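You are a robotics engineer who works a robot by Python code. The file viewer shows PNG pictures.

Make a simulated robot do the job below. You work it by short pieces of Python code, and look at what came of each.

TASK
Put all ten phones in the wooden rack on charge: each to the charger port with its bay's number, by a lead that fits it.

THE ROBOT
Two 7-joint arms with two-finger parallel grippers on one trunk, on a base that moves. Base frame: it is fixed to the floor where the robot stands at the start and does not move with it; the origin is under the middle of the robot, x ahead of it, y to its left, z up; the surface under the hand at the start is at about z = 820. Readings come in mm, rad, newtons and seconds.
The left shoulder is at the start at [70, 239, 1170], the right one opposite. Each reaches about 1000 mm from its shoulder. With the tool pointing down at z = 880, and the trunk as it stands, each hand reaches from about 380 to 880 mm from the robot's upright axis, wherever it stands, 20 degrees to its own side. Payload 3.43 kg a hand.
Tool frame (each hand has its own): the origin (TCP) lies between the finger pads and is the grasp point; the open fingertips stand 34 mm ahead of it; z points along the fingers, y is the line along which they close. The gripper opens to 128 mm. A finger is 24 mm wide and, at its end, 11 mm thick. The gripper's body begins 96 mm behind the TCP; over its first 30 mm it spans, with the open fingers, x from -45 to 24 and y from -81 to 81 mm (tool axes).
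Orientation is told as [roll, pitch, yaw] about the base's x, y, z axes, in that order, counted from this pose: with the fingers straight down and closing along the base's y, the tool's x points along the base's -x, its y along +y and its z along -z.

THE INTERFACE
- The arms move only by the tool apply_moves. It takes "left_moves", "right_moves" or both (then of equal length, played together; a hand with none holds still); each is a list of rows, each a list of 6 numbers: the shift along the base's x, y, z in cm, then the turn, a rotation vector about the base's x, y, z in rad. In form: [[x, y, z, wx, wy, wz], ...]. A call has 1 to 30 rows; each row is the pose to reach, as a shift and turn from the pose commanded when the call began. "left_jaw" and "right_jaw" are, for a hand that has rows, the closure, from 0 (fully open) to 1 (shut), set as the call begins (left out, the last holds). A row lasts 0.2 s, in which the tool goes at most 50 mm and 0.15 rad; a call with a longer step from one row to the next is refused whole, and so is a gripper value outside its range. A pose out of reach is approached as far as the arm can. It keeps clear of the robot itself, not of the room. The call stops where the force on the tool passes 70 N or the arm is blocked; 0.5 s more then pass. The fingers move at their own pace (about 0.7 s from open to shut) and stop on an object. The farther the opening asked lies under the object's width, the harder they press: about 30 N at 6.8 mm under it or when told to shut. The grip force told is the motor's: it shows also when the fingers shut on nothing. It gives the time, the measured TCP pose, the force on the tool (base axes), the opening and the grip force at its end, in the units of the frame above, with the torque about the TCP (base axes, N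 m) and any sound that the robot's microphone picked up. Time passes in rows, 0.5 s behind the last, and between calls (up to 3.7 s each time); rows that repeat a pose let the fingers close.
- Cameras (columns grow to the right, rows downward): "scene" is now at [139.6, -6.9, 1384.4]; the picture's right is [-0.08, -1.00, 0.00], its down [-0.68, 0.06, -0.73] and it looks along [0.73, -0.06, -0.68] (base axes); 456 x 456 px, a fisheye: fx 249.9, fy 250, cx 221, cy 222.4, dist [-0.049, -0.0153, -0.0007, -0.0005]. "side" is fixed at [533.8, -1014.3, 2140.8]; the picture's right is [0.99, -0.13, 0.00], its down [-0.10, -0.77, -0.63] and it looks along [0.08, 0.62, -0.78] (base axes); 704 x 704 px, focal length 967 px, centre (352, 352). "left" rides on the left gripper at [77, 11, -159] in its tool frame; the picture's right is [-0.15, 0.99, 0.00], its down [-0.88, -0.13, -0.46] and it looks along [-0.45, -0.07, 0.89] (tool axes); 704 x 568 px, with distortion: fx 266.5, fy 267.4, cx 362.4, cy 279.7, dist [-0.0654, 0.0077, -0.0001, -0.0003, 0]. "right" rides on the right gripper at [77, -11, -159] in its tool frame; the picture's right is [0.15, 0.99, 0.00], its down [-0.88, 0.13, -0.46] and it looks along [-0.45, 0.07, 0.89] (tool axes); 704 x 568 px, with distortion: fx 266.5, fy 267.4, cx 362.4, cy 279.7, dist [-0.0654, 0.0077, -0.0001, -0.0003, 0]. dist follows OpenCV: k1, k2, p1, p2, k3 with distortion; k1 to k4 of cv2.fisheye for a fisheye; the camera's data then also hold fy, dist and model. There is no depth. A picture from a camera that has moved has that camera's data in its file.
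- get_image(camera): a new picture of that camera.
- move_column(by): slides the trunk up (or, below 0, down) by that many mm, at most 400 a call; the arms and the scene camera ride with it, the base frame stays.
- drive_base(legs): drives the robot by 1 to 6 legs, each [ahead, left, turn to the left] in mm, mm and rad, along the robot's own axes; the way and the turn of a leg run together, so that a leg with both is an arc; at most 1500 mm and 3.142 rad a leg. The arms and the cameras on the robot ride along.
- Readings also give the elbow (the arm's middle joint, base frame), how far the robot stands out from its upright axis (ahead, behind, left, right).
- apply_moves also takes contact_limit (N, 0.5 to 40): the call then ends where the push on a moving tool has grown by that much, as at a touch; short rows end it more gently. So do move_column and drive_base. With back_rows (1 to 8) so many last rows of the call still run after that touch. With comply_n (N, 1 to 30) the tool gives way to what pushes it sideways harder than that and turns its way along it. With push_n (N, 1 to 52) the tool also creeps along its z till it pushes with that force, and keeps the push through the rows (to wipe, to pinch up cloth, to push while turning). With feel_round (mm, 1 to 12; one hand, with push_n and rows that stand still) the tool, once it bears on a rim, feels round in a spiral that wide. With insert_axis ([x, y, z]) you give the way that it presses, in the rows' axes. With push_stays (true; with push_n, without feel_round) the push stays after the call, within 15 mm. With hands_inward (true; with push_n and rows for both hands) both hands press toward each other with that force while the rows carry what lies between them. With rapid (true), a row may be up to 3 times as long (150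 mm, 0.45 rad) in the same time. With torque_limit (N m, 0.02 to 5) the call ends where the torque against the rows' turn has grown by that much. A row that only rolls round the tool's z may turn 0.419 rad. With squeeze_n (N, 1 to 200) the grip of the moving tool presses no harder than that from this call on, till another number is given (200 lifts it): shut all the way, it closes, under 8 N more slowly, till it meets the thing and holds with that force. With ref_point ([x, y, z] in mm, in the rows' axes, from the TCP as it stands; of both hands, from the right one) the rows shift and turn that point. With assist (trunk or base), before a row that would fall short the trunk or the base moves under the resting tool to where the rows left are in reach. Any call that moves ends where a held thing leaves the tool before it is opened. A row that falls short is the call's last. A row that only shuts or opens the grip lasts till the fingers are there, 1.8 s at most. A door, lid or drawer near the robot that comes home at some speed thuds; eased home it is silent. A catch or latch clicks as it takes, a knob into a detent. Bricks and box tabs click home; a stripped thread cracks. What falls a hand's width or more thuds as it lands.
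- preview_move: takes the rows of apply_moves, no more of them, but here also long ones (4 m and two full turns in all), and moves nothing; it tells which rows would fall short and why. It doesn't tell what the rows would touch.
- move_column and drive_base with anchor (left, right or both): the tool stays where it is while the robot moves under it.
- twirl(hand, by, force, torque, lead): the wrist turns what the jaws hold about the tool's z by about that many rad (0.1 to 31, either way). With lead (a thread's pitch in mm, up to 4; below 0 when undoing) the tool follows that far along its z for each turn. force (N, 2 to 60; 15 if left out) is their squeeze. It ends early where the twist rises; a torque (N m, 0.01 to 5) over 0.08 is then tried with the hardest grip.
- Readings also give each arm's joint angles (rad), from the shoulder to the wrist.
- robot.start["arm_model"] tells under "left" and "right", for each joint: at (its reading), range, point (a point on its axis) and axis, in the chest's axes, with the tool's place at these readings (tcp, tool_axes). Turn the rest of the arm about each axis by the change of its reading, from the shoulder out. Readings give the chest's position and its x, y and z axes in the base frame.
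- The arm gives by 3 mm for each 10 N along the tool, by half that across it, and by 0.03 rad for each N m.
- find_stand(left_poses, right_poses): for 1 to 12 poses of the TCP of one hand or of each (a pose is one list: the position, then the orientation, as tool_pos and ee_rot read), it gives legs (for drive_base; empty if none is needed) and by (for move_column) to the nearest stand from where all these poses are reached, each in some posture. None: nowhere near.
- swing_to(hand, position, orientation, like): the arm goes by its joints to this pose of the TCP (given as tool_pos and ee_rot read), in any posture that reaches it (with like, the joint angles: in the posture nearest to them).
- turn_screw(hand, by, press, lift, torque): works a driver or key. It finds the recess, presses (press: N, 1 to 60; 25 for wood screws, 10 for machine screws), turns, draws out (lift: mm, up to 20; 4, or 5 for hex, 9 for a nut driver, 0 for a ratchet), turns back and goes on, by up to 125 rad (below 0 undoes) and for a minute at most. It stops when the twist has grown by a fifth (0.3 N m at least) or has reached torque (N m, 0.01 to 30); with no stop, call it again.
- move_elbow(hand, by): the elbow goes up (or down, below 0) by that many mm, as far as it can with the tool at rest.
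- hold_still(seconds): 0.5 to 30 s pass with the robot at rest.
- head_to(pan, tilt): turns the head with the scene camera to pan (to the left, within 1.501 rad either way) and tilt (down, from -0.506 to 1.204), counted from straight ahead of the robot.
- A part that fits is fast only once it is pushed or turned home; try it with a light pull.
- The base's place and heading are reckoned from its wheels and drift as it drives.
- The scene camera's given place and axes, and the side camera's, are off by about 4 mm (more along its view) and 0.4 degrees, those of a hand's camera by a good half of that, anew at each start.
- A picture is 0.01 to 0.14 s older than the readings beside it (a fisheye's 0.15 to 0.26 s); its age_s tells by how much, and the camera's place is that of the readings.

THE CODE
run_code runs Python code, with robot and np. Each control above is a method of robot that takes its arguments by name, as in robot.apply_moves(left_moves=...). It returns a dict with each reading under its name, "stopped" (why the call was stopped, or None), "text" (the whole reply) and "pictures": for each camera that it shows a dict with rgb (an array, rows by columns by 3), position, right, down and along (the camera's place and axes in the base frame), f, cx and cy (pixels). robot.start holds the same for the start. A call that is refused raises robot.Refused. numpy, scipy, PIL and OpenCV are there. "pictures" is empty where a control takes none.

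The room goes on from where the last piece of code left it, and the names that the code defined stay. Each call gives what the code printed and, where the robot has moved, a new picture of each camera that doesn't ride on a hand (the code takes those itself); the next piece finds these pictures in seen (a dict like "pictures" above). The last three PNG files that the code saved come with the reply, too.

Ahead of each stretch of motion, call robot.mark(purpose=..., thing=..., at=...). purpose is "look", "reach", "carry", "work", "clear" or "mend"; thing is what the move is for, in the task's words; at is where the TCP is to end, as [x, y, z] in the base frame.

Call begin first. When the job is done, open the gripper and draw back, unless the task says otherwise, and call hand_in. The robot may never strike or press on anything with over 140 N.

Request:
begin()

```text
The code runs in /workdir/runs/start0.
time_s: 0.0
left_tool_pos: [594.1, 202.3, 1092.3]
left_ee_rot: [0.001, 0.001, -0.001]
left_wrist_force: [-0.3, 0.0, -0.1]
left_torque: [-0.01, 0.01, -0.01]
left_grip_width: 128.0
left_grasp_force: 0.1
left_joint angles: [1.58, 0.627, -1.134, 1.754, -1.482, 2.002, -1.995]
left_elbow: [434.4, 463.8, 1188.7]
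right_tool_pos: [493.0, -171.4, 1079.2]
right_ee_rot: [0.001, 0.001, 0.0]
right_wrist_force: [-0.9, 0.9, 0.1]
right_torque: [-0.03, 0.01, 0.03]
right_grip_width: 128.2
right_grasp_force: 0.1
right_joint angles: [1.562, 0.651, -1.114, 2.087, -1.346, 1.963, -1.662]
right_elbow: [428.9, -475.5, 1181.1]
trunk travel left (down, up): [-650.0, 290.0]
robot x, y, heading: [2.0, 1.7, 0.001]
stands out: [648.0, 299.0, 550.0, 557.0]
chest position: [4.8, 0.2, 1169.6]
chest axes: [[1.0, 0.0, -0.0044], [0.0, 1.0, 0.0], [0.0044, 0.0, 1.0]]
head pan, tilt: [-0.084, 0.749]
at 0 s; pictures: scene, side
```

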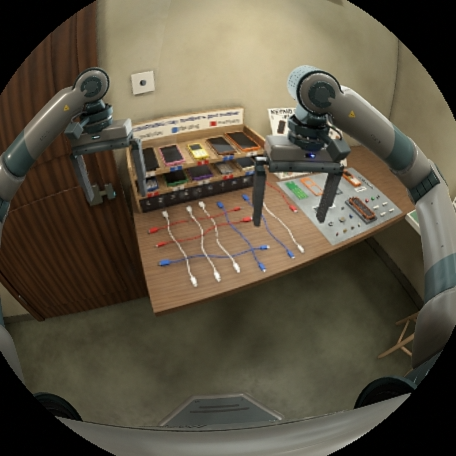

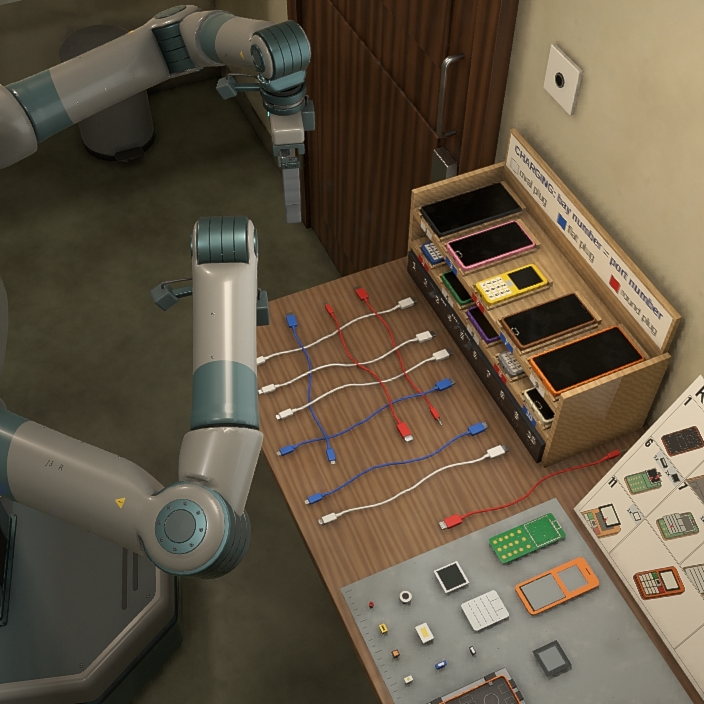

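```python
import cv2, json
from PIL import Image
def sv(a,name,scale=1,box=None):
    im=Image.fromarray(a)
    if box: im=im.crop(box)
    if scale!=1: im=im.resize((int(im.width*scale),int(im.height*scale)),Image.LANCZOS)
    im.save(name)
P={}
for c in ['scene','side','left','right']:
    r=robot.get_image(camera=c)
    P[c]=r['pictures'][c]
    print(c,{k:v for k,v in P[c].items() if k!='rgb'})
print(r.keys())
print(robot.start.keys())
print(robot.start['arm_model'])
sv(P['left']['rgb'],'l.png',1.5)
sv(P['right']['rgb'],'r.png',1.5)
sv(P['side']['rgb'],'s.png',3,(230,120,704,560))
```

```text
scene {'position': array([ 139.6,   -6.9, 1384.4]), 'right': array([-8.290e-02, -9.966e-01,  4.000e-04]), 'down': array([-0.6821,  0.0565, -0.7291]), 'along': array([ 0.7266, -0.0607, -0.6844]), 'f': 249.9, 'cx': 221.0, 'cy': 222.4, 'fy': 250.0, 'dist': array([-0.049 , -0.0153, -0.0007, -0.0005]), 'model': 'fisheye', 'age_s': 0.168}
side {'position': array([  533.8, -1014.3,  2140.8]), 'right': array([ 0.9911, -0.1333,  0.    ]), 'down': array([-0.104 , -0.773 , -0.6258]), 'along': array([ 0.0834,  0.6202, -0.78  ]), 'f': 967.1, 'cx': 352.0, 'cy': 352.0, 'age_s': 0.094}
left {'position': array([ 519.2,  213.2, 1249.7]), 'right': array([ 1.466e-01,  9.892e-01, -1.000e-04]), 'down': array([ 0.8811, -0.1306,  0.4545]), 'along': array([ 0.4495, -0.0667, -0.8908]), 'f': 266.5, 'cx': 362.4, 'cy': 279.7, 'fy': 267.4, 'dist': array([-0.0654,  0.0077, -0.0001, -0.0003,  0.    ]), 'model': 'radial', 'age_s': 0.104}
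right {'position': array([ 416.5, -185. , 1237.3]), 'right': array([-1.465e-01,  9.892e-01, -8.000e-04]), 'down': array([0.8813, 0.1309, 0.4541]), 'along': array([ 0.4493,  0.0659, -0.891 ]), 'f': 266.5, 'cx': 362.4, 'cy': 279.7, 'fy': 267.4, 'dist': array([-0.0654,  0.0077, -0.0001, -0.0003,  0.    ]), 'model': 'radial', 'age_s': 0.102}
dict_keys(['stopped', 'text', 'taken', 'pictures'])
dict_keys(['stopped', 'text', 'time_s', 'left_tool_pos', 'left_ee_rot', 'left_wrist_force', 'left_torque', 'left_grip_width', 'left_grasp_force', 'left_joint angles', 'left_elbow', 'right_tool_pos', 'right_ee_rot', 'right_wrist_force', 'right_torque', 'right_grip_width', 'right_grasp_force', 'right_joint angles', 'right_elbow', 'trunk travel left (down, up)', 'robot x, y, heading', 'stands out', 'chest position', 'chest axes', 'head pan, tilt', 'pictures', 'arm_model'])
{'left': {'at': [1.57935, 0.62692, -1.13481, 1.75353, -1.48109, 2.00137, -1.99421], 'range': [[-1.15192, 2.96706], [-0.40143, 2.56563], [-2.56563, 2.56563], [0.03491, 2.51327], [-2.86234, 2.86234], [-2.00713, 2.00713], [-3.00197, 3.00197]], 'point': [[64.9, 163.2, 0.7], [64.9, 239.4, 0.7], [169.0, 314.8, 2.0], [429.0, 466.8, 19.2], [498.0, 392.0, 67.3], [582.7, 202.4, 163.5], [583.2, 202.4, 108.5]], 'axis': [[0.0, -1.0, 0.0], [-0.0129, 0.0, 0.9999], [-0.8097, -0.5867, -0.0105], [0.2595, -0.342, -0.9032], [-0.3704, 0.8284, -0.4201], [0.9116, 0.4111, 0.0071], [-0.0077, -0.0001, 1.0]], 'slides': [False, False, False, False, False, False, False], 'tcp': [584.6, 202.4, -72.5], 'tool_axes': [[-1.0, -0.0003, -0.0077], [-0.0003, 1.0, 0.0001], [0.0077, 0.0001, -1.0]]}, 'right': {'at': [1.56155, 0.65083, -1.113, 2.08829, -1.3453, 1.96419, -1.6612], 'range': [[-1.15192, 2.96706], [-0.40143, 2.56563], [-2.56563, 2.56563], [0.03491,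 2.51327], [-2.86234, 2.86234], [-2.00713, 2.00713], [-3.00197, 3.00197]], 'point': [[64.9, -163.3, 0.6], [64.9, -239.5, 0.6], [167.1, -317.4, 0.1], [423.5, -475.8, 13.3], [463.6, -382.3, 61.6], [482.0, -171.8, 149.5], [482.5, -171.8, 94.5]], 'axis': [[0.0, -1.0, 0.0], [-0.0049, 0.0, -1.0], [0.7955, -0.6059, -0.0039], [-0.2635, -0.3517, 0.8983], [0.0807, 0.9199, 0.3838], [-0.9959, 0.0906, -0.0077], [0.0077, -0.0002, -1.0]], 'slides': [False, False, False, False, False, False, False], 'tcp': [483.9, -171.9, -86.5], 'tool_axes': [[-1.0, 0.0003, -0.0077], [0.0003, 1.0, -0.0002], [0.0077, -0.0002, -1.0]]}}
at 0 s; pictures: l.png, r.png, s.png
```

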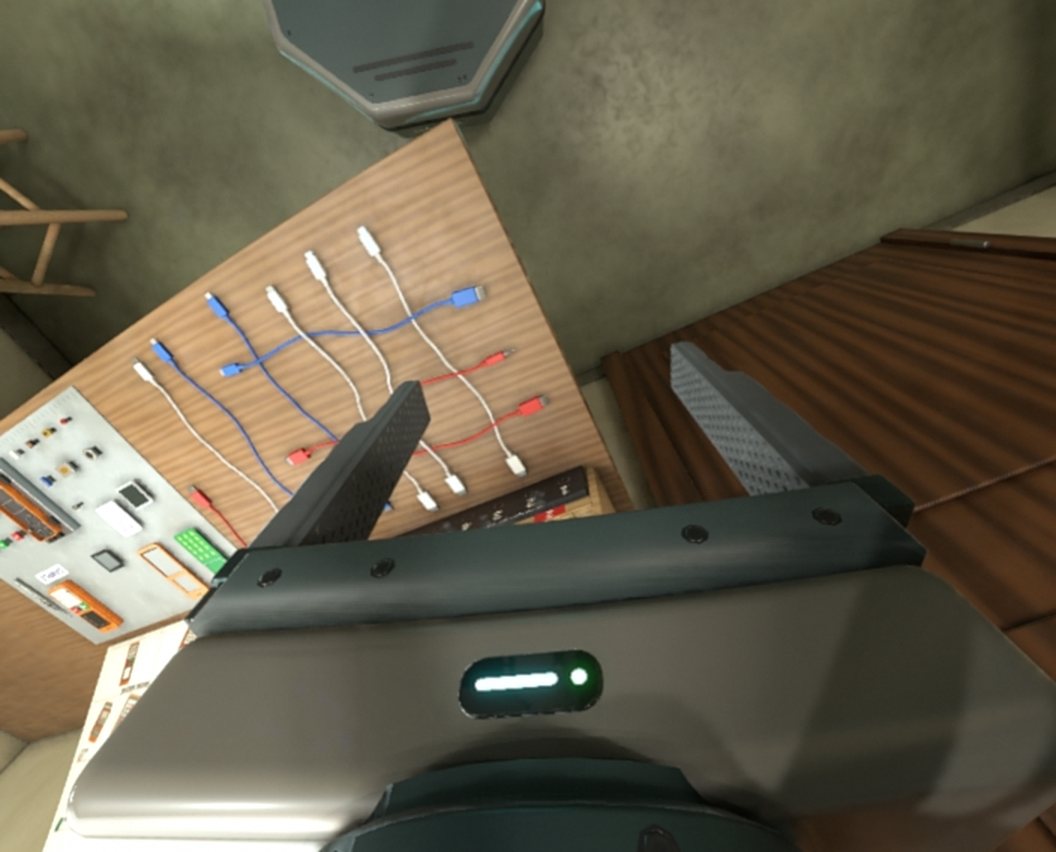

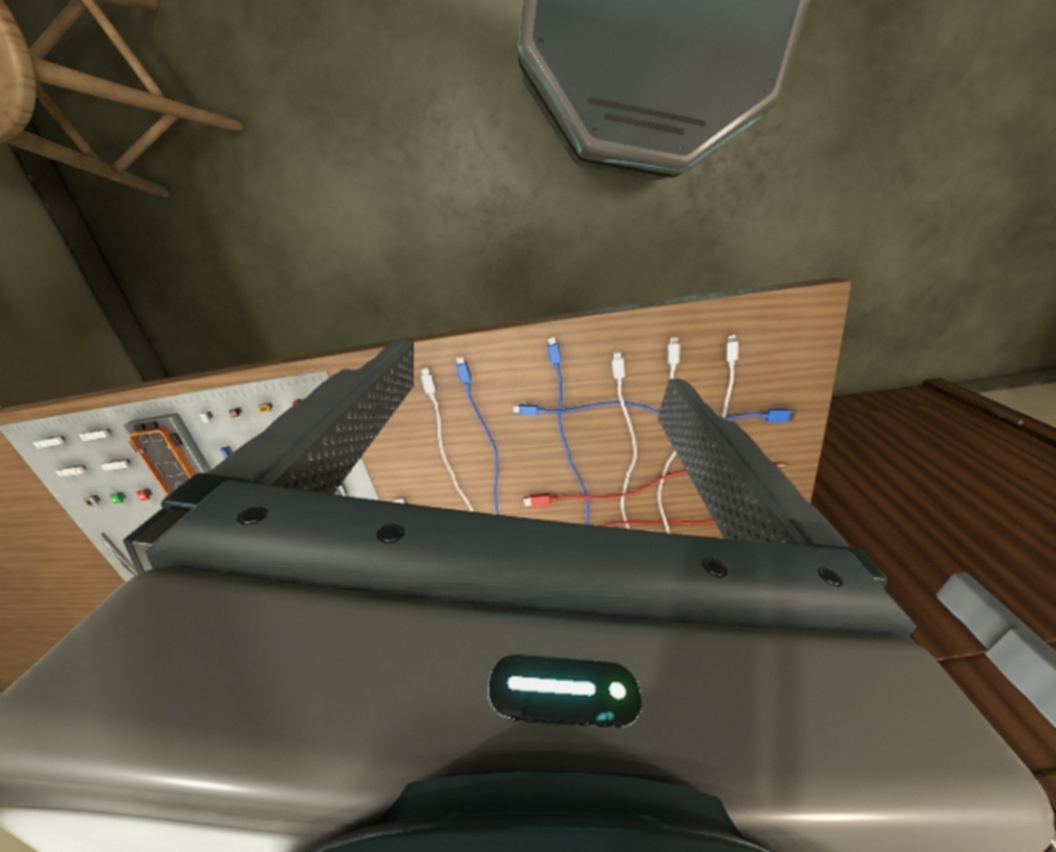

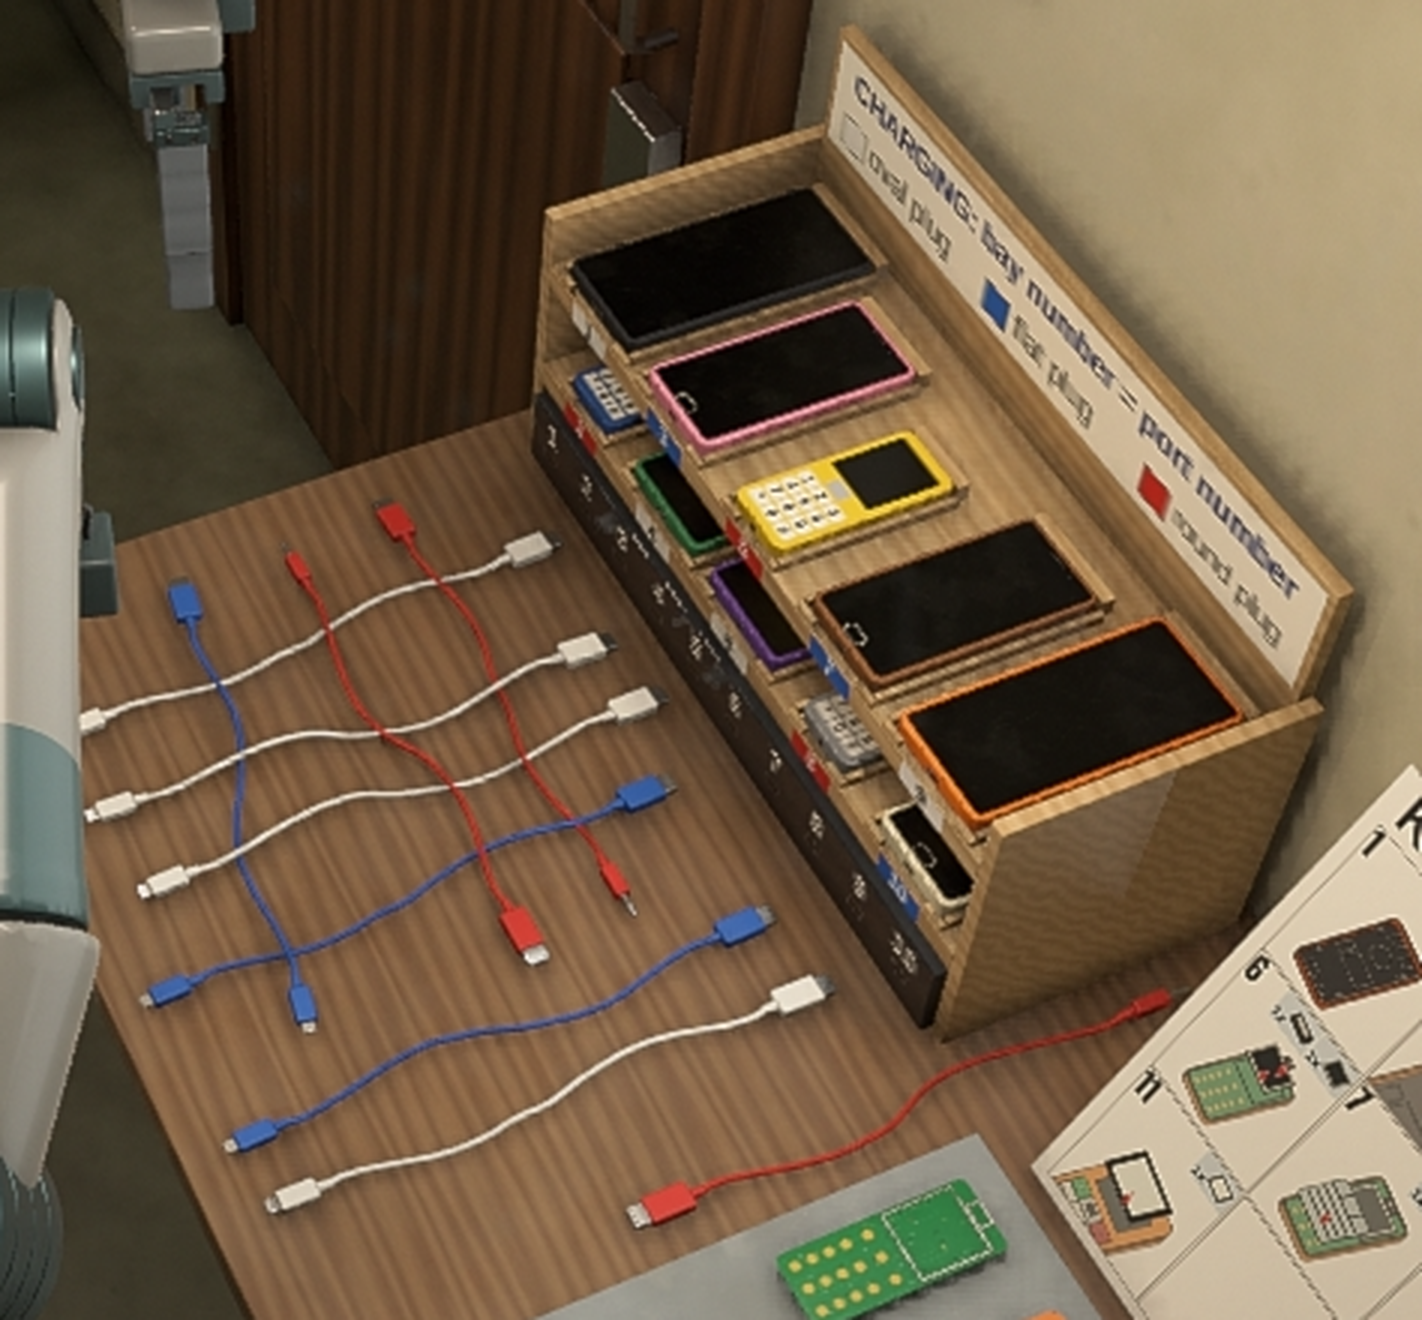

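```python
from scipy.spatial.transform import Rotation as Rot
from scipy.optimize import least_squares
np.set_printoptions(precision=2,suppress=True,linewidth=160)
def Kof(p): return np.array([[p['f'],0,p['cx']],[0,p.get('fy',p['f']),p['cy']],[0,0,1.]])
def Rof(p):
    M=np.array([p['right'],p['down'],p['along']],float)
    u,s,vt=np.linalg.svd(M); return u@vt
def proj(p,X):
    X=np.atleast_2d(np.array(X,float)); c=(X-p['position'])@Rof(p).T
    m=p.get('model')
    x=c[:,0]/c[:,2]; y=c[:,1]/c[:,2]
    if m=='fisheye':
        r=np.hypot(c[:,0],c[:,1]); th=np.arctan2(r,c[:,2]); k=p['dist']
        td=th*(1+k[0]*th**2+k[1]*th**4+k[2]*th**6+k[3]*th**8)
        x=c[:,0]/r*td; y=c[:,1]/r*td
    elif m=='radial':
        k1,k2,p1,p2,k3=p['dist']; r2=x*x+y*y; s=1+k1*r2+k2*r2**2+k3*r2**3
        x,y=x*s+2*p1*x*y+p2*(r2+2*x*x), y*s+p1*(r2+2*y*y)+2*p2*x*y
    return np.stack([p['f']*x+p['cx'],p.get('fy',p['f'])*y+p['cy']],1)
def ray(p,uv):
    uv=np.array(uv,float).reshape(-1,1,2); m=p.get('model')
    if m=='fisheye': n=cv2.fisheye.undistortPoints(uv,Kof(p),np.array(p['dist']))
    elif m=='radial': n=cv2.undistortPointsIter(uv,Kof(p),np.array(p['dist']),None,None,(3,50,1e-9))
    else: n=cv2.undistortPoints(uv,Kof(p),None)
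    n=n.reshape(-1,2); d=np.c_[n,np.ones(len(n))]@Rof(p)
    d/=np.linalg.norm(d,axis=1)[:,None]
    return d[0] if len(d)==1 else d
def onz(p,uv,z):
    d=np.atleast_2d(ray(p,uv)); X=p['position']+d*((z-p['position'][2])/d[:,2])[:,None]
    return X[0] if len(X)==1 else X
def tri(obs):
    A=np.zeros((3,3));b=np.zeros(3)
    for p,uv in obs:
        d=ray(p,uv);M=np.eye(3)-np.outer(d,d);A+=M;b+=M@p['position']
    X=np.linalg.solve(A,b)
    return X,[proj(p,X)[0]-uv for p,uv in obs]
# table corner
print(tri([(P['left'],(453/1.5,119/1.5)),(P['right'],(850/1.5,281/1.5)),(P['scene'],(154.5,312))]))
# blue USB
print(tri([(P['left'],(465/1.5,296/1.5)),(P['right'],(779/1.5,415/1.5)),(P['side'],(230+185/3,120+601/3))]))
print(tri([(P['left'],(232/1.5,370/1.5)),(P['right'],(527/1.5,409/1.5)),(P['side'],(230+302/3,120+1003/3))]))
print(tri([(P['left'],(143/1.5,371/1.5)),(P['right'],(428/1.5,383/1.5)),(P['side'],(230+296/3,120+1194/3))]))
sv(P['scene']['rgb'],'c.png',6,(115,95,325,300))
sv(P['side']['rgb'],'s.png',6,(390,220,590,480))
```

```text
(array([423.5 , 141.75, 813.62]), [array([-1.52,  0.07]), array([-0.47,  1.37]), array([-0.71,  0.73])])
(array([578.66, 120.96, 822.3 ]), [array([-0.3 , -0.83]), array([ 0.11, -0.08]), array([ 0.81, -0.16])])
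(array([ 614.87, -172.63,  822.54]), [array([-1.49, -0.93]), array([1.49, 0.11]), array([1.56, 0.71])])
(array([ 597.84, -286.79,  823.83]), [array([-1.43, -0.54]), array([ 1.15, -0.39]), array([1.51, 0.28])])
at 0 s; pictures: c.png, s.png
```

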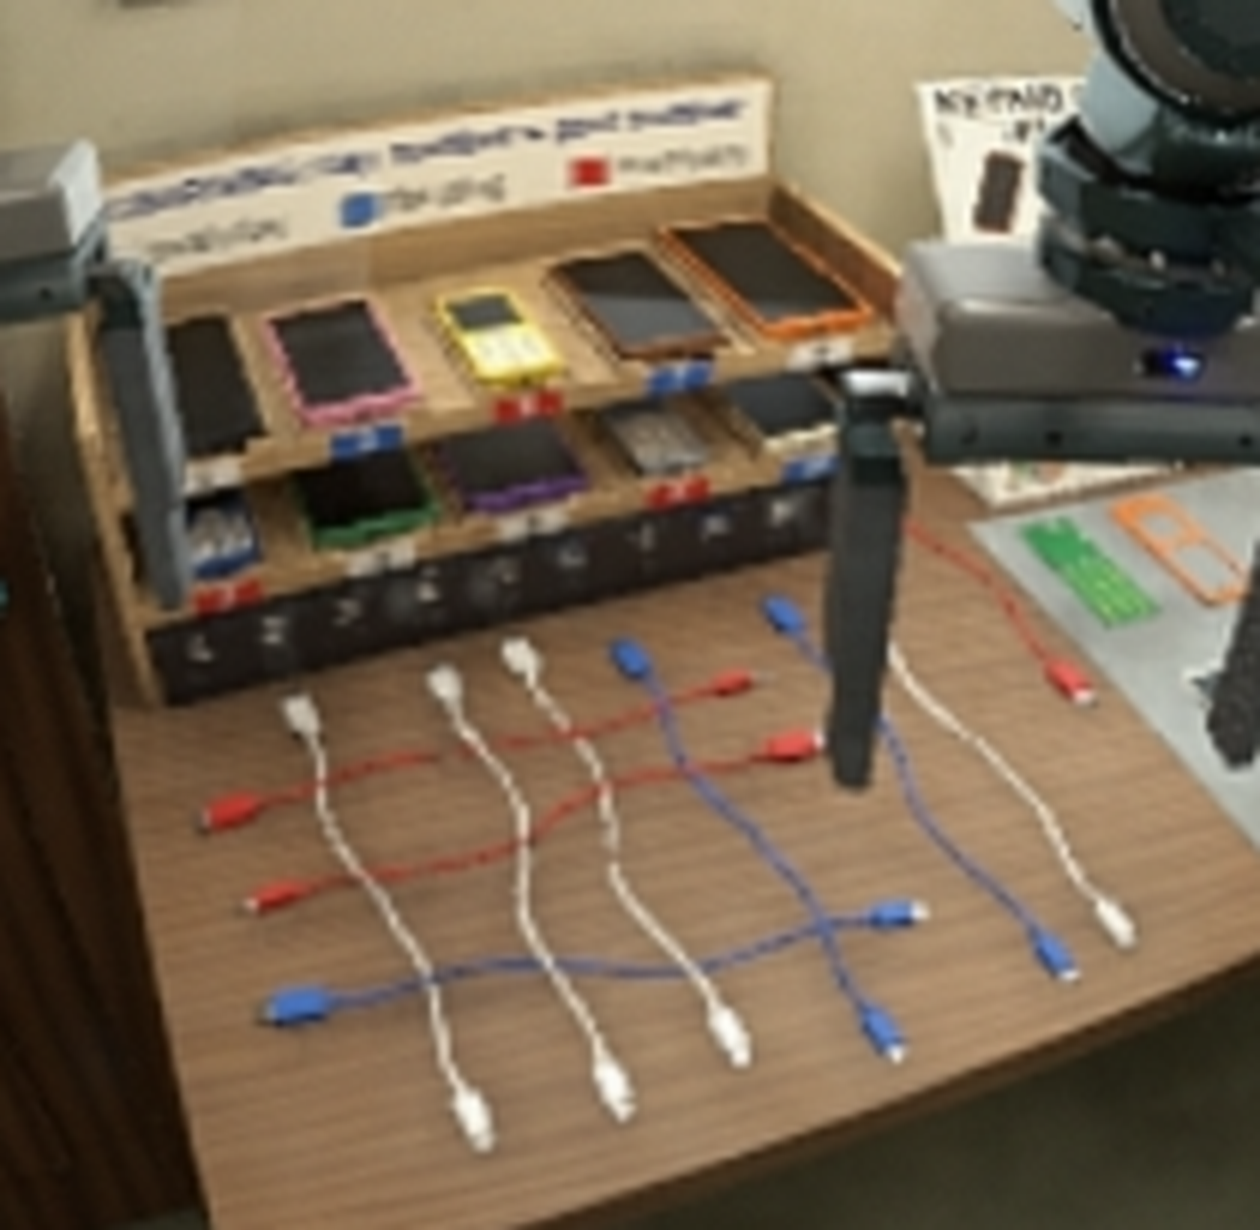

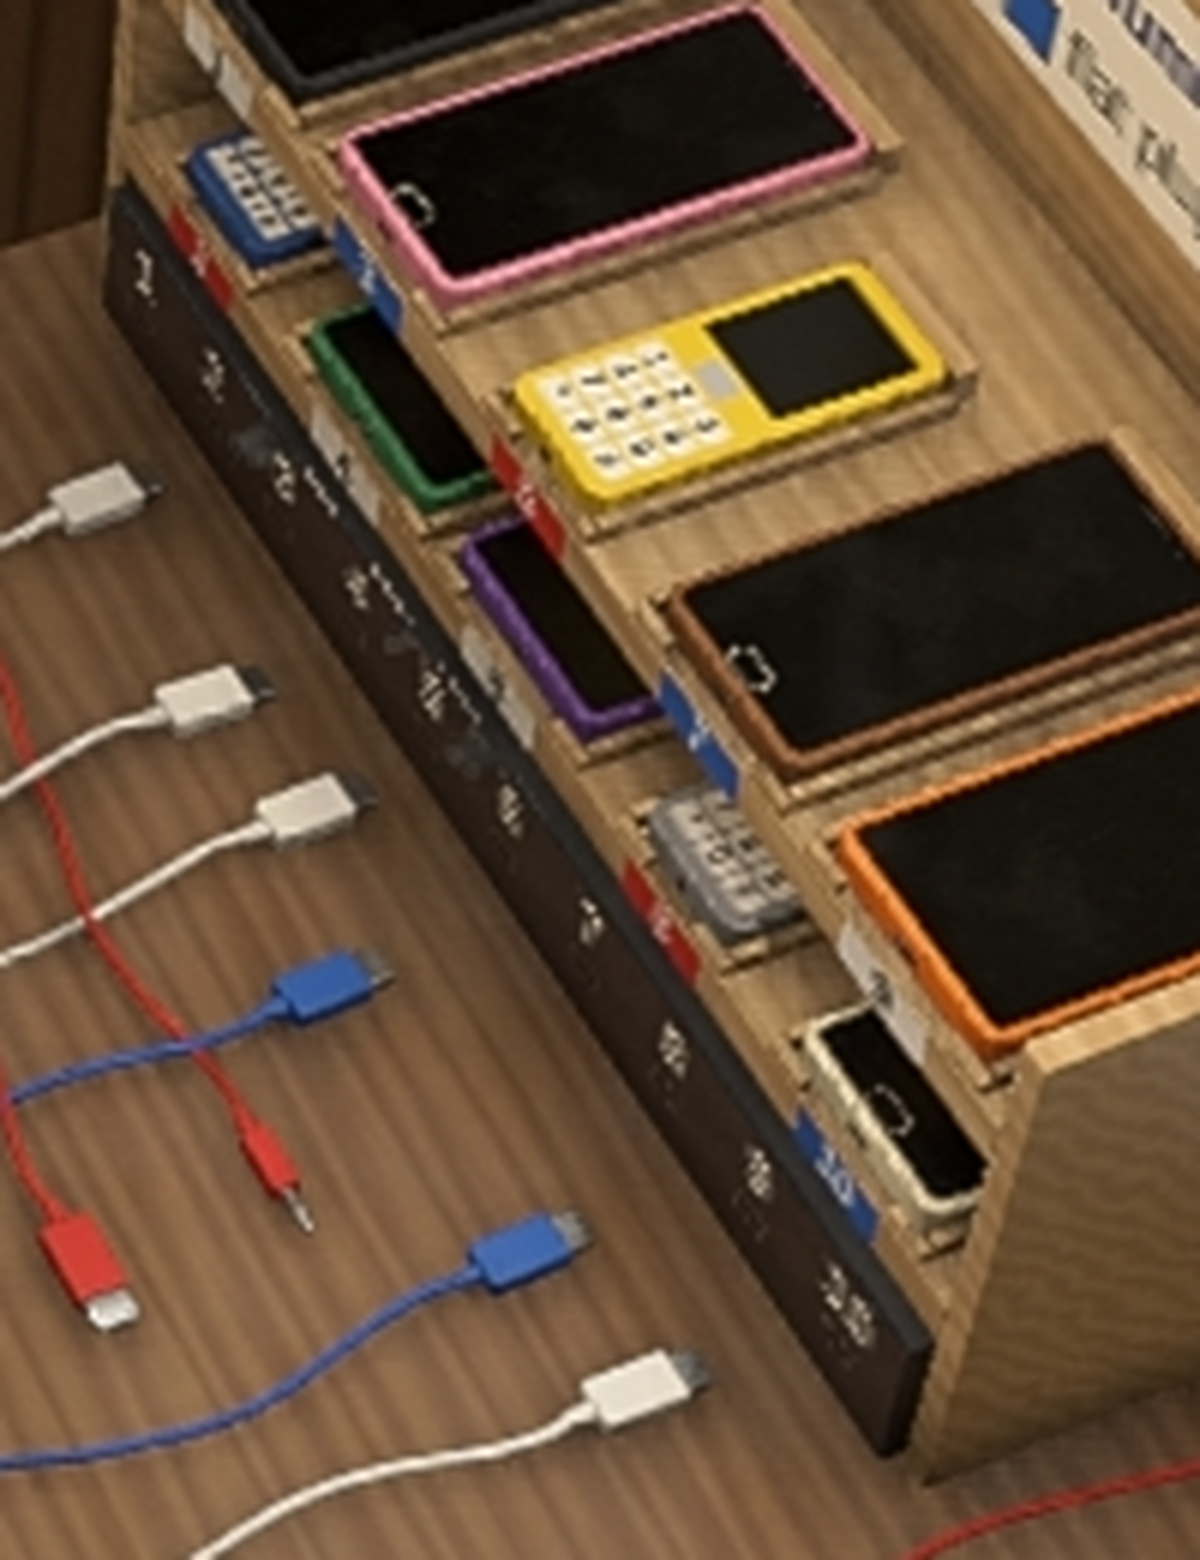

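```python
S=P['side'];C=P['scene']
s6=lambda x,y:(390+x/6-.5+.083,220+y/6-.5+.083)
c6=lambda x,y:(115+x/6-.5+.083,95+y/6-.5+.083)
s3=lambda x,y:(230+x/3-.5+.167,120+y/3-.5+.167)
A=onz(S,s6(103,305),820);B=onz(S,s6(880,1455),820)
print(A,B,np.linalg.norm(A-B),np.degrees(np.arctan2(-(A-B)[0],(A-B)[1])))
for n,s,c in [('1',(143,275),(200,650)),('2',(212,375),(273,632)),('3',(283,480),(347,608)),('4',(355,588),(428,590)),('6',(510,810),(572,555)),('7',(590,920),(645,540)),('8',(672,1050),(713,527)),('9',(758,1175),(782,513)),
  ('L2',(200,260),(225,600)),('L4',(345,465),(380,560)),('L6',(495,685),(532,523)),('L8',(660,920),(678,493)),('L3',(367,272),(365,440)),('L5',(527,497),(528,407)),('L7',(698,733),(680,378)),('L9',(882,985),(820,352))]:
    print(n,*tri([(S,s6(*s)),(C,c6(*c))]))
ends={'W1':((530,548),(92,720)),'W2':((582,650),(113,805)),'W3':((632,704),(167,882)),'B1':((640,794),(170,990)),'B2':((738,926),(255,1135)),'W4':((797,994),(297,1194)),'R3':((667,1203),(1150,1002)),'R1':((395,522),(616,880)),'R2':((519,932),(298,567)),'B3':((185,601),(302,1003))}
for k,(a,b) in ends.items():
    a=onz(S,s3(*a),824);b=onz(S,s3(*b),824);print(k,a,b,np.linalg.norm(a-b))
```

```text
[803.13 216.92 820.  ] [ 937.83 -227.89  820.  ] 464.7569600608375 16.84761944898435
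1 [809.12 188.84 863.8 ] [array([ 0.22, -0.83]), array([0.31, 0.31])]
2 [822.94 146.87 862.28] [array([ 0.27, -0.94]), array([0.35, 0.35])]
3 [836.55 102.65 864.29] [array([ 0.57, -1.8 ]), array([0.66, 0.68])]
4 [848.53  55.94 865.73] [array([ 0.43, -1.24]), array([0.45, 0.47])]
6 [876.09 -30.16 865.2 ] [array([ 0.57, -1.46]), array([0.5 , 0.53])]
7 [888.5  -74.08 866.47] [array([ 0.25, -0.59]), array([0.2 , 0.21])]
8 [ 902.09 -118.03  863.89] [array([ 0.47, -1.06]), array([0.35, 0.38])]
9 [ 914.8  -162.9   864.59] [array([ 0.33, -0.69]), array([0.22, 0.24])]
L2 [822.21 170.9  887.82] [array([ 0.3 , -1.18]), array([0.44, 0.44])]
L4 [848.7   82.15 889.61] [array([ 0.32, -1.04]), array([0.38, 0.39])]
L6 [873.89  -6.79 891.92] [array([ 0.42, -1.15]), array([0.4 , 0.42])]
L8 [900.35 -95.16 891.84] [array([ 0.28, -0.68]), array([0.22, 0.24])]
L3 [848.62  82.2  970.45] [array([ 0.32, -1.29]), array([0.46, 0.47])]
L5 [874.52  -7.32 970.86] [array([ 0.27, -0.89]), array([0.31, 0.32])]
L7 [900.7  -95.07 971.55] [array([ 0.23, -0.64]), array([0.21, 0.22])]
L9 [ 927.3  -182.25  972.76] [array([ 0.3 , -0.72]), array([0.22, 0.24])]
W1 [788.11 134.47 824.  ] [514.75  37.06 824.  ] 290.1943736195486
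W2 [804.97  51.07 824.  ] [521.95 -25.64 824.  ] 293.2310188913496
W3 [826.45   7.08 824.  ] [547.39 -82.6  824.  ] 293.1180396844467
B1 [818.54 -57.71 824.  ] [ 542.57 -153.5   824.  ] 292.1293398737098
B2 [ 854.41 -153.54  824.  ] [ 578.15 -248.34  824.  ] 292.07336485185596
W4 [ 876.48 -200.99  824.  ] [ 595.67 -285.53  824.  ] 293.2562994811265
R3 [ 782.24 -315.85  824.  ] [1063.07 -231.22  824.  ] 293.3013014500031
R1 [709.87 166.45 824.  ] [ 793.97 -114.41  824.  ] 293.1793140103396
R2 [ 734.98 -141.46  824.  ] [646.75 138.01 824.  ] 293.07024885528534
B3 [576.6  120.18 824.  ] [ 612.   -171.18  824.  ] 293.5059428153267
at 0 s; pictures: none, as the robot has not moved
```

```python
TH=np.radians(16.75)
def uv2b(u,v,z,th=None):
    th=TH if th is None else th
    return np.array([u*np.cos(th)-v*np.sin(th),u*np.sin(th)+v*np.cos(th),z])
def b2uv(X,th=None):
    th=TH if th is None else th
    X=np.array(X,float);return np.stack([X[...,0]*np.cos(th)+X[...,1]*np.sin(th),-X[...,0]*np.sin(th)+X[...,1]*np.cos(th),X[...,2]],-1)
R0=np.diag([-1.,1,-1])
def Rtool(rpy): return Rot.from_euler('xyz',rpy).as_matrix()@R0
AM=robot.start['arm_model']
def fk(h,q):
    m=AM[h];R=np.eye(3);t=np.zeros(3);pts=[]
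    for i in range(7):
        a=np.array(m['axis'][i]);a=a/np.linalg.norm(a);p=np.array(m['point'][i])
        pts.append(R@p+t)
        Ri=Rot.from_rotvec(a*(q[i]-m['at'][i])).as_matrix()
        t=R@(p-Ri@p)+t;R=R@Ri
    return R@np.array(m['tcp'])+t,R@np.array(m['tool_axes']).T,pts
def ik(h,p,R,q0,w=3):
    rg=np.array(AM[h]['range'])
    def f(q):
        a,b,_=fk(h,q);return np.r_[a-p,300*Rot.from_matrix(b@R.T).as_rotvec(),w*0.1*(q-q0)[:6]]
    s=least_squares(f,np.clip(q0,rg[:,0]+1e-3,rg[:,1]-1e-3),bounds=(rg[:,0],rg[:,1]))
    return s.x,np.linalg.norm(s.fun[:6])
def tcp_for(u,v,z,yaw,tilt):
    rpy=[0,-np.radians(tilt),TH+np.radians(yaw)];R=Rtool(rpy)
    return uv2b(u,v,z)-R[:,2]*33,R,rpy
poses={'left':[('usb1',816,-52,845,0,22),('usb5',816,-236,845,0,22),('ph1',826,-74,985,0,12),('ph5',826,-258,985,0,12),('lo2',826,-74,905,0,12),('R1',728,-45,824,90,22),('B3',587,-51,824,100,22),('t1',520,-108,823,180,12),('t3',520,-242,823,180,12)],
'right':[('usb10',816,-465,845,0,22),('usb5',816,-236,845,0,22),('ph9',826,-442,985,0,12),('ph5',826,-258,985,0,12),('lo10',826,-442,905,0,12),('R2',663,-347,824,-90,22),('R3',658,-528,824,-180,22),('t9',520,-445,823,-180,12),('t3',520,-242,823,-180,12)]}
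def study(bx,by,bh,cz):
    print('base',bx,by,bh,cz)
    Rb=Rot.from_euler('z',bh).as_matrix()
    for h in poses:
        for n,*a in poses[h]:
            p,R,_=tcp_for(*a);pc=Rb.T@(p-[bx,by,cz])-[8,0,0]
            q0=np.array(AM[h]['at']);q0[6]+=abs(np.radians(a[3]))
            q,e=ik(h,pc,Rb.T@R,q0);print('  ',h,n,q,round(e,1))
study(0,0,0,1170);study(80,-30,0.1,1270)
# wall tops, base front
print(b2uv(tri([(S,s3(1003,830)),(C,c6(900,320))])[0]))
for px in [(548,213),(1003,832)]:
    d=ray(S,s3(*px));n=uv2b(1,0,0);t=(834-S['position']@n)/(d@n);print(b2uv(S['position']+t*d))
print(tri([(P['left'],(385/1.5,128/1.5)),(P['right'],(580/1.5,160/1.5))]))
print(b2uv(onz(P['right'],[(850/1.5,281/1.5),(420/1.5,340/1.5),(10/1.5,408/1.5)],820)))
```

```text
base 0 0 0 1170
   left usb1 [ 1.35  0.45 -1.39  1.37 -2.14  1.46 -1.94] 0.0
   left usb5 [ 1.43 -0.02 -1.49  0.79 -2.07  1.36 -2.  ] 0.0
   left ph1 [ 1.57  0.32 -1.32  1.05 -1.87  1.67 -2.16] 0.0
   left ph5 [ 1.69 -0.27 -1.77  0.17 -1.46  1.46 -2.41] 16.3
   left lo2 [ 1.46  0.33 -1.35  1.08 -1.93  1.58 -2.14] 0.0
   left R1 [ 1.4   0.22 -1.51  1.06 -1.89  1.85 -0.45] 0.0
   left B3 [ 1.33  0.31 -1.48  1.55 -1.74  1.97  0.14] 0.0
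   left t1 [ 1.22  0.39 -1.31  1.75 -1.66  1.74  1.61] 0.0
   left t3 [ 1.27  0.08 -1.35  1.38 -1.69  1.71  1.57] 0.0
   right usb10 [ 1.5   0.3  -1.69  0.7  -1.57  1.04 -3.  ] 7.8
   right usb5 [ 1.39  0.08 -1.42  0.9  -1.99  1.24 -2.59] 0.0
   right ph9 [ 1.67  0.19 -1.6   0.58 -1.57  1.38 -3.  ] 37.6
   right ph5 [ 1.67 -0.17 -1.56  0.26 -1.57  1.45 -3.  ] 4.8
   right lo10 [ 1.58  0.19 -1.64  0.58 -1.57  1.28 -3.  ] 34.6
   right R2 [ 1.42  0.23 -1.58  1.2  -1.99  1.72 -0.89] 0.0
   right R3 [ 1.46  0.13 -1.63  0.17 -1.62  1.75 -0.26] 35.8
   right t9 [ 1.3   0.66 -1.35  1.48 -1.69  1.79  0.51] 0.0
   right t3 [ 1.29  0.38 -1.38  1.61 -1.66  1.79  0.93] 0.0
base 80 -30 0.1 1270
   left usb1 [ 1.19  0.46 -1.46  1.53 -2.27  1.39 -1.84] 0.0
   left usb5 [ 1.27  0.03 -1.55  1.09 -2.21  1.34 -1.81] 0.0
   left ph1 [ 1.4   0.38 -1.34  1.38 -1.95  1.62 -2.  ] 0.0
   left ph5 [ 1.47 -0.07 -1.43  0.85 -1.93  1.53 -2.04] 0.0
   left lo2 [ 1.3   0.38 -1.39  1.35 -2.02  1.51 -2.  ] 0.0
   left R1 [ 1.25  0.23 -1.57  1.27 -1.97  1.77 -0.32] 0.0
   left B3 [ 1.18  0.29 -1.58  1.68 -1.87  1.87  0.21] 0.0
   left t1 [ 1.05  0.39 -1.42  1.87 -1.83  1.64  1.63] 0.0
   left t3 [ 1.1   0.08 -1.46  1.55 -1.83  1.62  1.63] 0.0
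   right usb10 [ 1.17  0.58 -1.31  1.22 -2.06  1.14 -2.68] 0.0
   right usb5 [ 1.21  0.28 -1.45  1.31 -2.2   1.25 -2.25] 0.0
   right ph9 [ 1.42  0.47 -1.32  1.08 -1.85  1.48 -2.75] 0.0
   right ph5 [ 1.44  0.24 -1.38  1.16 -1.89  1.51 -2.44] 0.0
   right lo10 [ 1.32  0.46 -1.34  1.04 -1.89  1.36 -2.77] 0.0
   right R2 [ 1.25  0.38 -1.62  1.51 -2.07  1.71 -0.59] 0.0
   right R3 [ 1.25  0.48 -1.44  0.81 -1.71  1.74  0.13] 0.0
   right t9 [ 1.08  0.84 -1.38  1.78 -1.78  1.62  0.73] 0.0
   right t3 [ 1.1   0.48 -1.45  1.84 -1.81  1.67  1.15] 0.0
[ 843.66 -494.51  989.61]
[ 834.    -21.13 1015.11]
[ 834.   -505.79 1017.82]
(array([ 276.42, -119.49,  164.26]), [array([0.09, 1.47]), array([ 0.56, -1.31])])
[[  442.83     9.42   820.  ]
 [  442.32  -445.66   820.  ]
 [  440.01 -1007.85   820.  ]]
at 0 s; pictures: none, as the robot has not moved
```

```python
b=uv2b(110,-258,0);print(b)
poses['left']+= [('lo8',826,-350,905,0,12)];poses['right']+= [('ph3',826,-166,985,0,12)]
study(b[0],b[1],TH,1170);study(b[0],b[1],TH,1250)
print('stool',b2uv(onz(P['right'],[(240/1.5,127/1.5),(168/1.5,193/1.5),(158/1.5,5/1.5)],0)))
print('door foot',b2uv(onz(P['right'],[(830/1.5,398/1.5),(930/1.5,382/1.5)],0)),b2uv(onz(P['left'],[(610/1.5,355/1.5),(885/1.5,238/1.5)],0)))
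print('door foot scene',b2uv(onz(C,[(40,320),(145,298)],0)))
```

```text
[ 179.69 -215.35    0.  ]
base 179.68748686712462 -215.3518215928923 0.2923426497090502 1170
   left usb1 [ 1.25  0.67 -1.31  1.77 -2.14  1.48 -2.09] 0.0
   left usb5 [ 1.33  0.3  -1.43  1.61 -2.16  1.54 -1.86] 0.0
   left ph1 [ 1.49  0.55 -1.23  1.55 -1.82  1.75 -2.2 ] 0.0
   left ph5 [ 1.54  0.19 -1.31  1.36 -1.84  1.73 -2.02] 0.0
   left lo2 [ 1.38  0.56 -1.28  1.57 -1.91  1.64 -2.19] 0.0
   left R1 [ 1.34  0.48 -1.5   1.66 -1.92  1.9  -0.42] 0.0
   left B3 [ 1.28  0.56 -1.49  2.07 -1.78  2.    0.11] 0.0
   left t1 [ 1.15  0.66 -1.32  2.2  -1.63  1.77  1.52] 0.0
   left t3 [ 1.18  0.33 -1.37  2.05 -1.65  1.77  1.69] 0.0
   left lo8 [ 1.47 -0.01 -1.4   1.18 -1.92  1.61 -1.99] 0.0
   right usb10 [ 1.26  0.68 -1.33  1.77 -2.13  1.47 -2.08] 0.0
   right usb5 [ 1.37  0.21 -1.49  1.54 -2.14  1.51 -1.82] 0.0
   right ph9 [ 1.51  0.55 -1.27  1.55 -1.8   1.73 -2.19] 0.0
   right ph5 [ 1.57  0.19 -1.35  1.36 -1.81  1.7  -2.01] 0.0
   right lo10 [ 1.4   0.56 -1.31  1.57 -1.89  1.62 -2.18] 0.0
   right R2 [ 1.36  0.26 -1.56  1.73 -1.82  1.94 -0.11] 0.0
   right R3 [ 1.24  0.72 -1.32  1.6  -1.52  1.86  0.89] 0.0
   right t9 [ 1.15  0.76 -1.32  2.23 -1.62  1.75  1.44] 0.0
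   right t3 [ 1.21  0.26 -1.4   1.99 -1.65  1.75  1.72] 0.0
   right ph3 [ 1.6  -0.02 -1.39  1.15 -1.81  1.66 -2.  ] 0.0
base 179.68748686712462 -215.3518215928923 0.2923426497090502 1250
   left usb1 [ 1.14  0.66 -1.36  1.71 -2.24  1.36 -2.09] 0.0
   left usb5 [ 1.23  0.29 -1.49  1.55 -2.26  1.43 -1.86] 0.0
   left ph1 [ 1.38  0.56 -1.28  1.57 -1.91  1.64 -2.19] 0.0
   left ph5 [ 1.44  0.2  -1.36  1.38 -1.93  1.64 -2.01] 0.0
   left lo2 [ 1.27  0.56 -1.32  1.55 -1.99  1.53 -2.19] 0.0
   left R1 [ 1.25  0.46 -1.56  1.59 -2.02  1.79 -0.44] 0.0
   left B3 [ 1.17  0.55 -1.58  2.   -1.94  1.9   0.06] 0.0
   left t1 [ 1.04  0.66 -1.4   2.13 -1.8   1.68  1.43] 0.0
   left t3 [ 1.07  0.34 -1.45  1.98 -1.81  1.7   1.61] 0.0
   left lo8 [ 1.36 -0.01 -1.45  1.15 -2.    1.51 -1.99] 0.0
   right usb10 [ 1.15  0.66 -1.38  1.71 -2.23  1.35 -2.08] 0.0
   right usb5 [ 1.26  0.2  -1.54  1.47 -2.24  1.41 -1.82] 0.0
   right ph9 [ 1.4   0.56 -1.31  1.57 -1.89  1.62 -2.18] 0.0
   right ph5 [ 1.46  0.2  -1.4   1.38 -1.9   1.61 -2.  ] 0.0
   right lo10 [ 1.29  0.56 -1.35  1.55 -1.98  1.51 -2.19] 0.0
   right R2 [ 1.26  0.25 -1.64  1.65 -1.94  1.84 -0.14] 0.0
   right R3 [ 1.14  0.7  -1.37  1.52 -1.61  1.75  0.82] 0.0
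   right t9 [ 1.04  0.75 -1.4   2.15 -1.79  1.65  1.37] 0.0
   right t3 [ 1.1   0.27 -1.48  1.92 -1.8   1.67  1.63] 0.0
   right ph3 [ 1.49 -0.01 -1.44  1.18 -1.89  1.58 -1.98] 0.0
stool [[  -12.56 -1065.01     0.  ]
 [   94.65 -1349.94     0.  ]
 [ -298.07 -1163.48     0.  ]]
door foot [[1030.65  613.78    0.  ]
 [1019.68  978.72    0.  ]] [[1014.83   78.69    0.  ]
 [1020.13  969.64    0.  ]]
door foot scene [[1025.08 1004.      0.  ]
 [1018.6   132.15    0.  ]]
at 0 s; pictures: none, as the robot has not moved
```

```python
import pickle
def pic(c,n=1):
    ps=[robot.get_image(camera=c)['pictures'][c] for _ in range(n)]
    p=dict(ps[-1])
    if n>1: p['rgb']=np.clip(np.mean([q['rgb'].astype(float) for q in ps],0)+.5,0,255).astype(np.uint8); p['sd']=float(np.std(ps[0]['rgb'].astype(float)-ps[1]['rgb'])/1.414)
    return p
P0={c:pic(c,6) for c in ['scene','side','left','right']}
print({c:P0[c]['sd'] for c in P0})
robot.mark(purpose='reach',thing='stand square to the wooden rack',at=[690,155,1172])
r=robot.drive_base(legs=[[143,-240,0.292]]);print(r['text'])
r=robot.move_column(by=80);print(r['text'])
ST=r
P1={c:pic(c,4) for c in ['scene','side','left','right']}
sv(P1['left']['rgb'],'l.png',1.5);sv(P1['right']['rgb'],'r.png',1.5)
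```

```text
{'scene': 0.7413243234948989, 'side': 0.7655798196323206, 'left': 1.0467941072611544, 'right': 1.0446313965022884}
time_s: 2.4
left_tool_pos: [687.1, 146.4, 1090.3]
left_ee_rot: [0.0, 0.003, 0.288]
left_wrist_force: [-0.4, -0.6, 0.7]
left_torque: [0.03, 0.01, 0.01]
left_grip_width: 128.0
left_grasp_force: 0.2
left_joint angles: [1.58, 0.627, -1.134, 1.751, -1.482, 2.002, -1.995]
left_elbow: [459.0, 354.1, 1186.4]
right_tool_pos: [696.6, -240.4, 1078.5]
right_ee_rot: [0.002, 0.004, 0.287]
right_wrist_force: [0.1, -0.6, -0.2]
right_torque: [0.0, 0.0, -0.03]
right_grip_width: 128.2
right_grasp_force: 0.0
right_joint angles: [1.562, 0.651, -1.114, 2.086, -1.346, 1.965, -1.662]
right_elbow: [719.6, -548.9, 1180.5]
trunk travel left (down, up): [-650.0, 290.0]
robot x, y, heading: [175.5, -214.1, 0.29]
stands out: [649.0, 299.0, 549.0, 557.0]
chest position: [178.7, -214.7, 1169.4]
chest axes: [[0.959, 0.2833, -0.0048], [-0.2833, 0.959, 0.0005], [0.0047, 0.0009, 1.0]]
head pan, tilt: [-0.084, 0.749]
time_s: 4.1
left_tool_pos: [687.5, 147.9, 1170.1]
left_ee_rot: [0.0, 0.003, 0.288]
left_wrist_force: [0.5, 0.3, 0.5]
left_torque: [0.0, 0.0, 0.0]
left_grip_width: 128.0
left_grasp_force: 0.0
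left_joint angles: [1.576, 0.627, -1.134, 1.752, -1.484, 2.002, -1.997]
left_elbow: [458.0, 355.4, 1266.9]
right_tool_pos: [697.1, -240.7, 1158.9]
right_ee_rot: [0.002, 0.004, 0.287]
right_wrist_force: [-0.6, -0.8, 0.0]
right_torque: [0.04, 0.02, 0.02]
right_grip_width: 128.2
right_grasp_force: 0.1
right_joint angles: [1.56, 0.651, -1.114, 2.086, -1.347, 1.965, -1.663]
right_elbow: [723.0, -549.6, 1264.0]
trunk travel left (down, up): [-730.0, 210.0]
robot x, y, heading: [175.4, -214.0, 0.29]
stands out: [649.0, 299.0, 550.0, 556.0]
chest position: [180.3, -212.3, 1249.8]
chest axes: [[0.959, 0.2834, -0.0047], [-0.2834, 0.959, -0.0001], [0.0045, 0.0015, 1.0]]
head pan, tilt: [-0.084, 0.749]
at 4 s; pictures: scene, side, l.png, r.png
```

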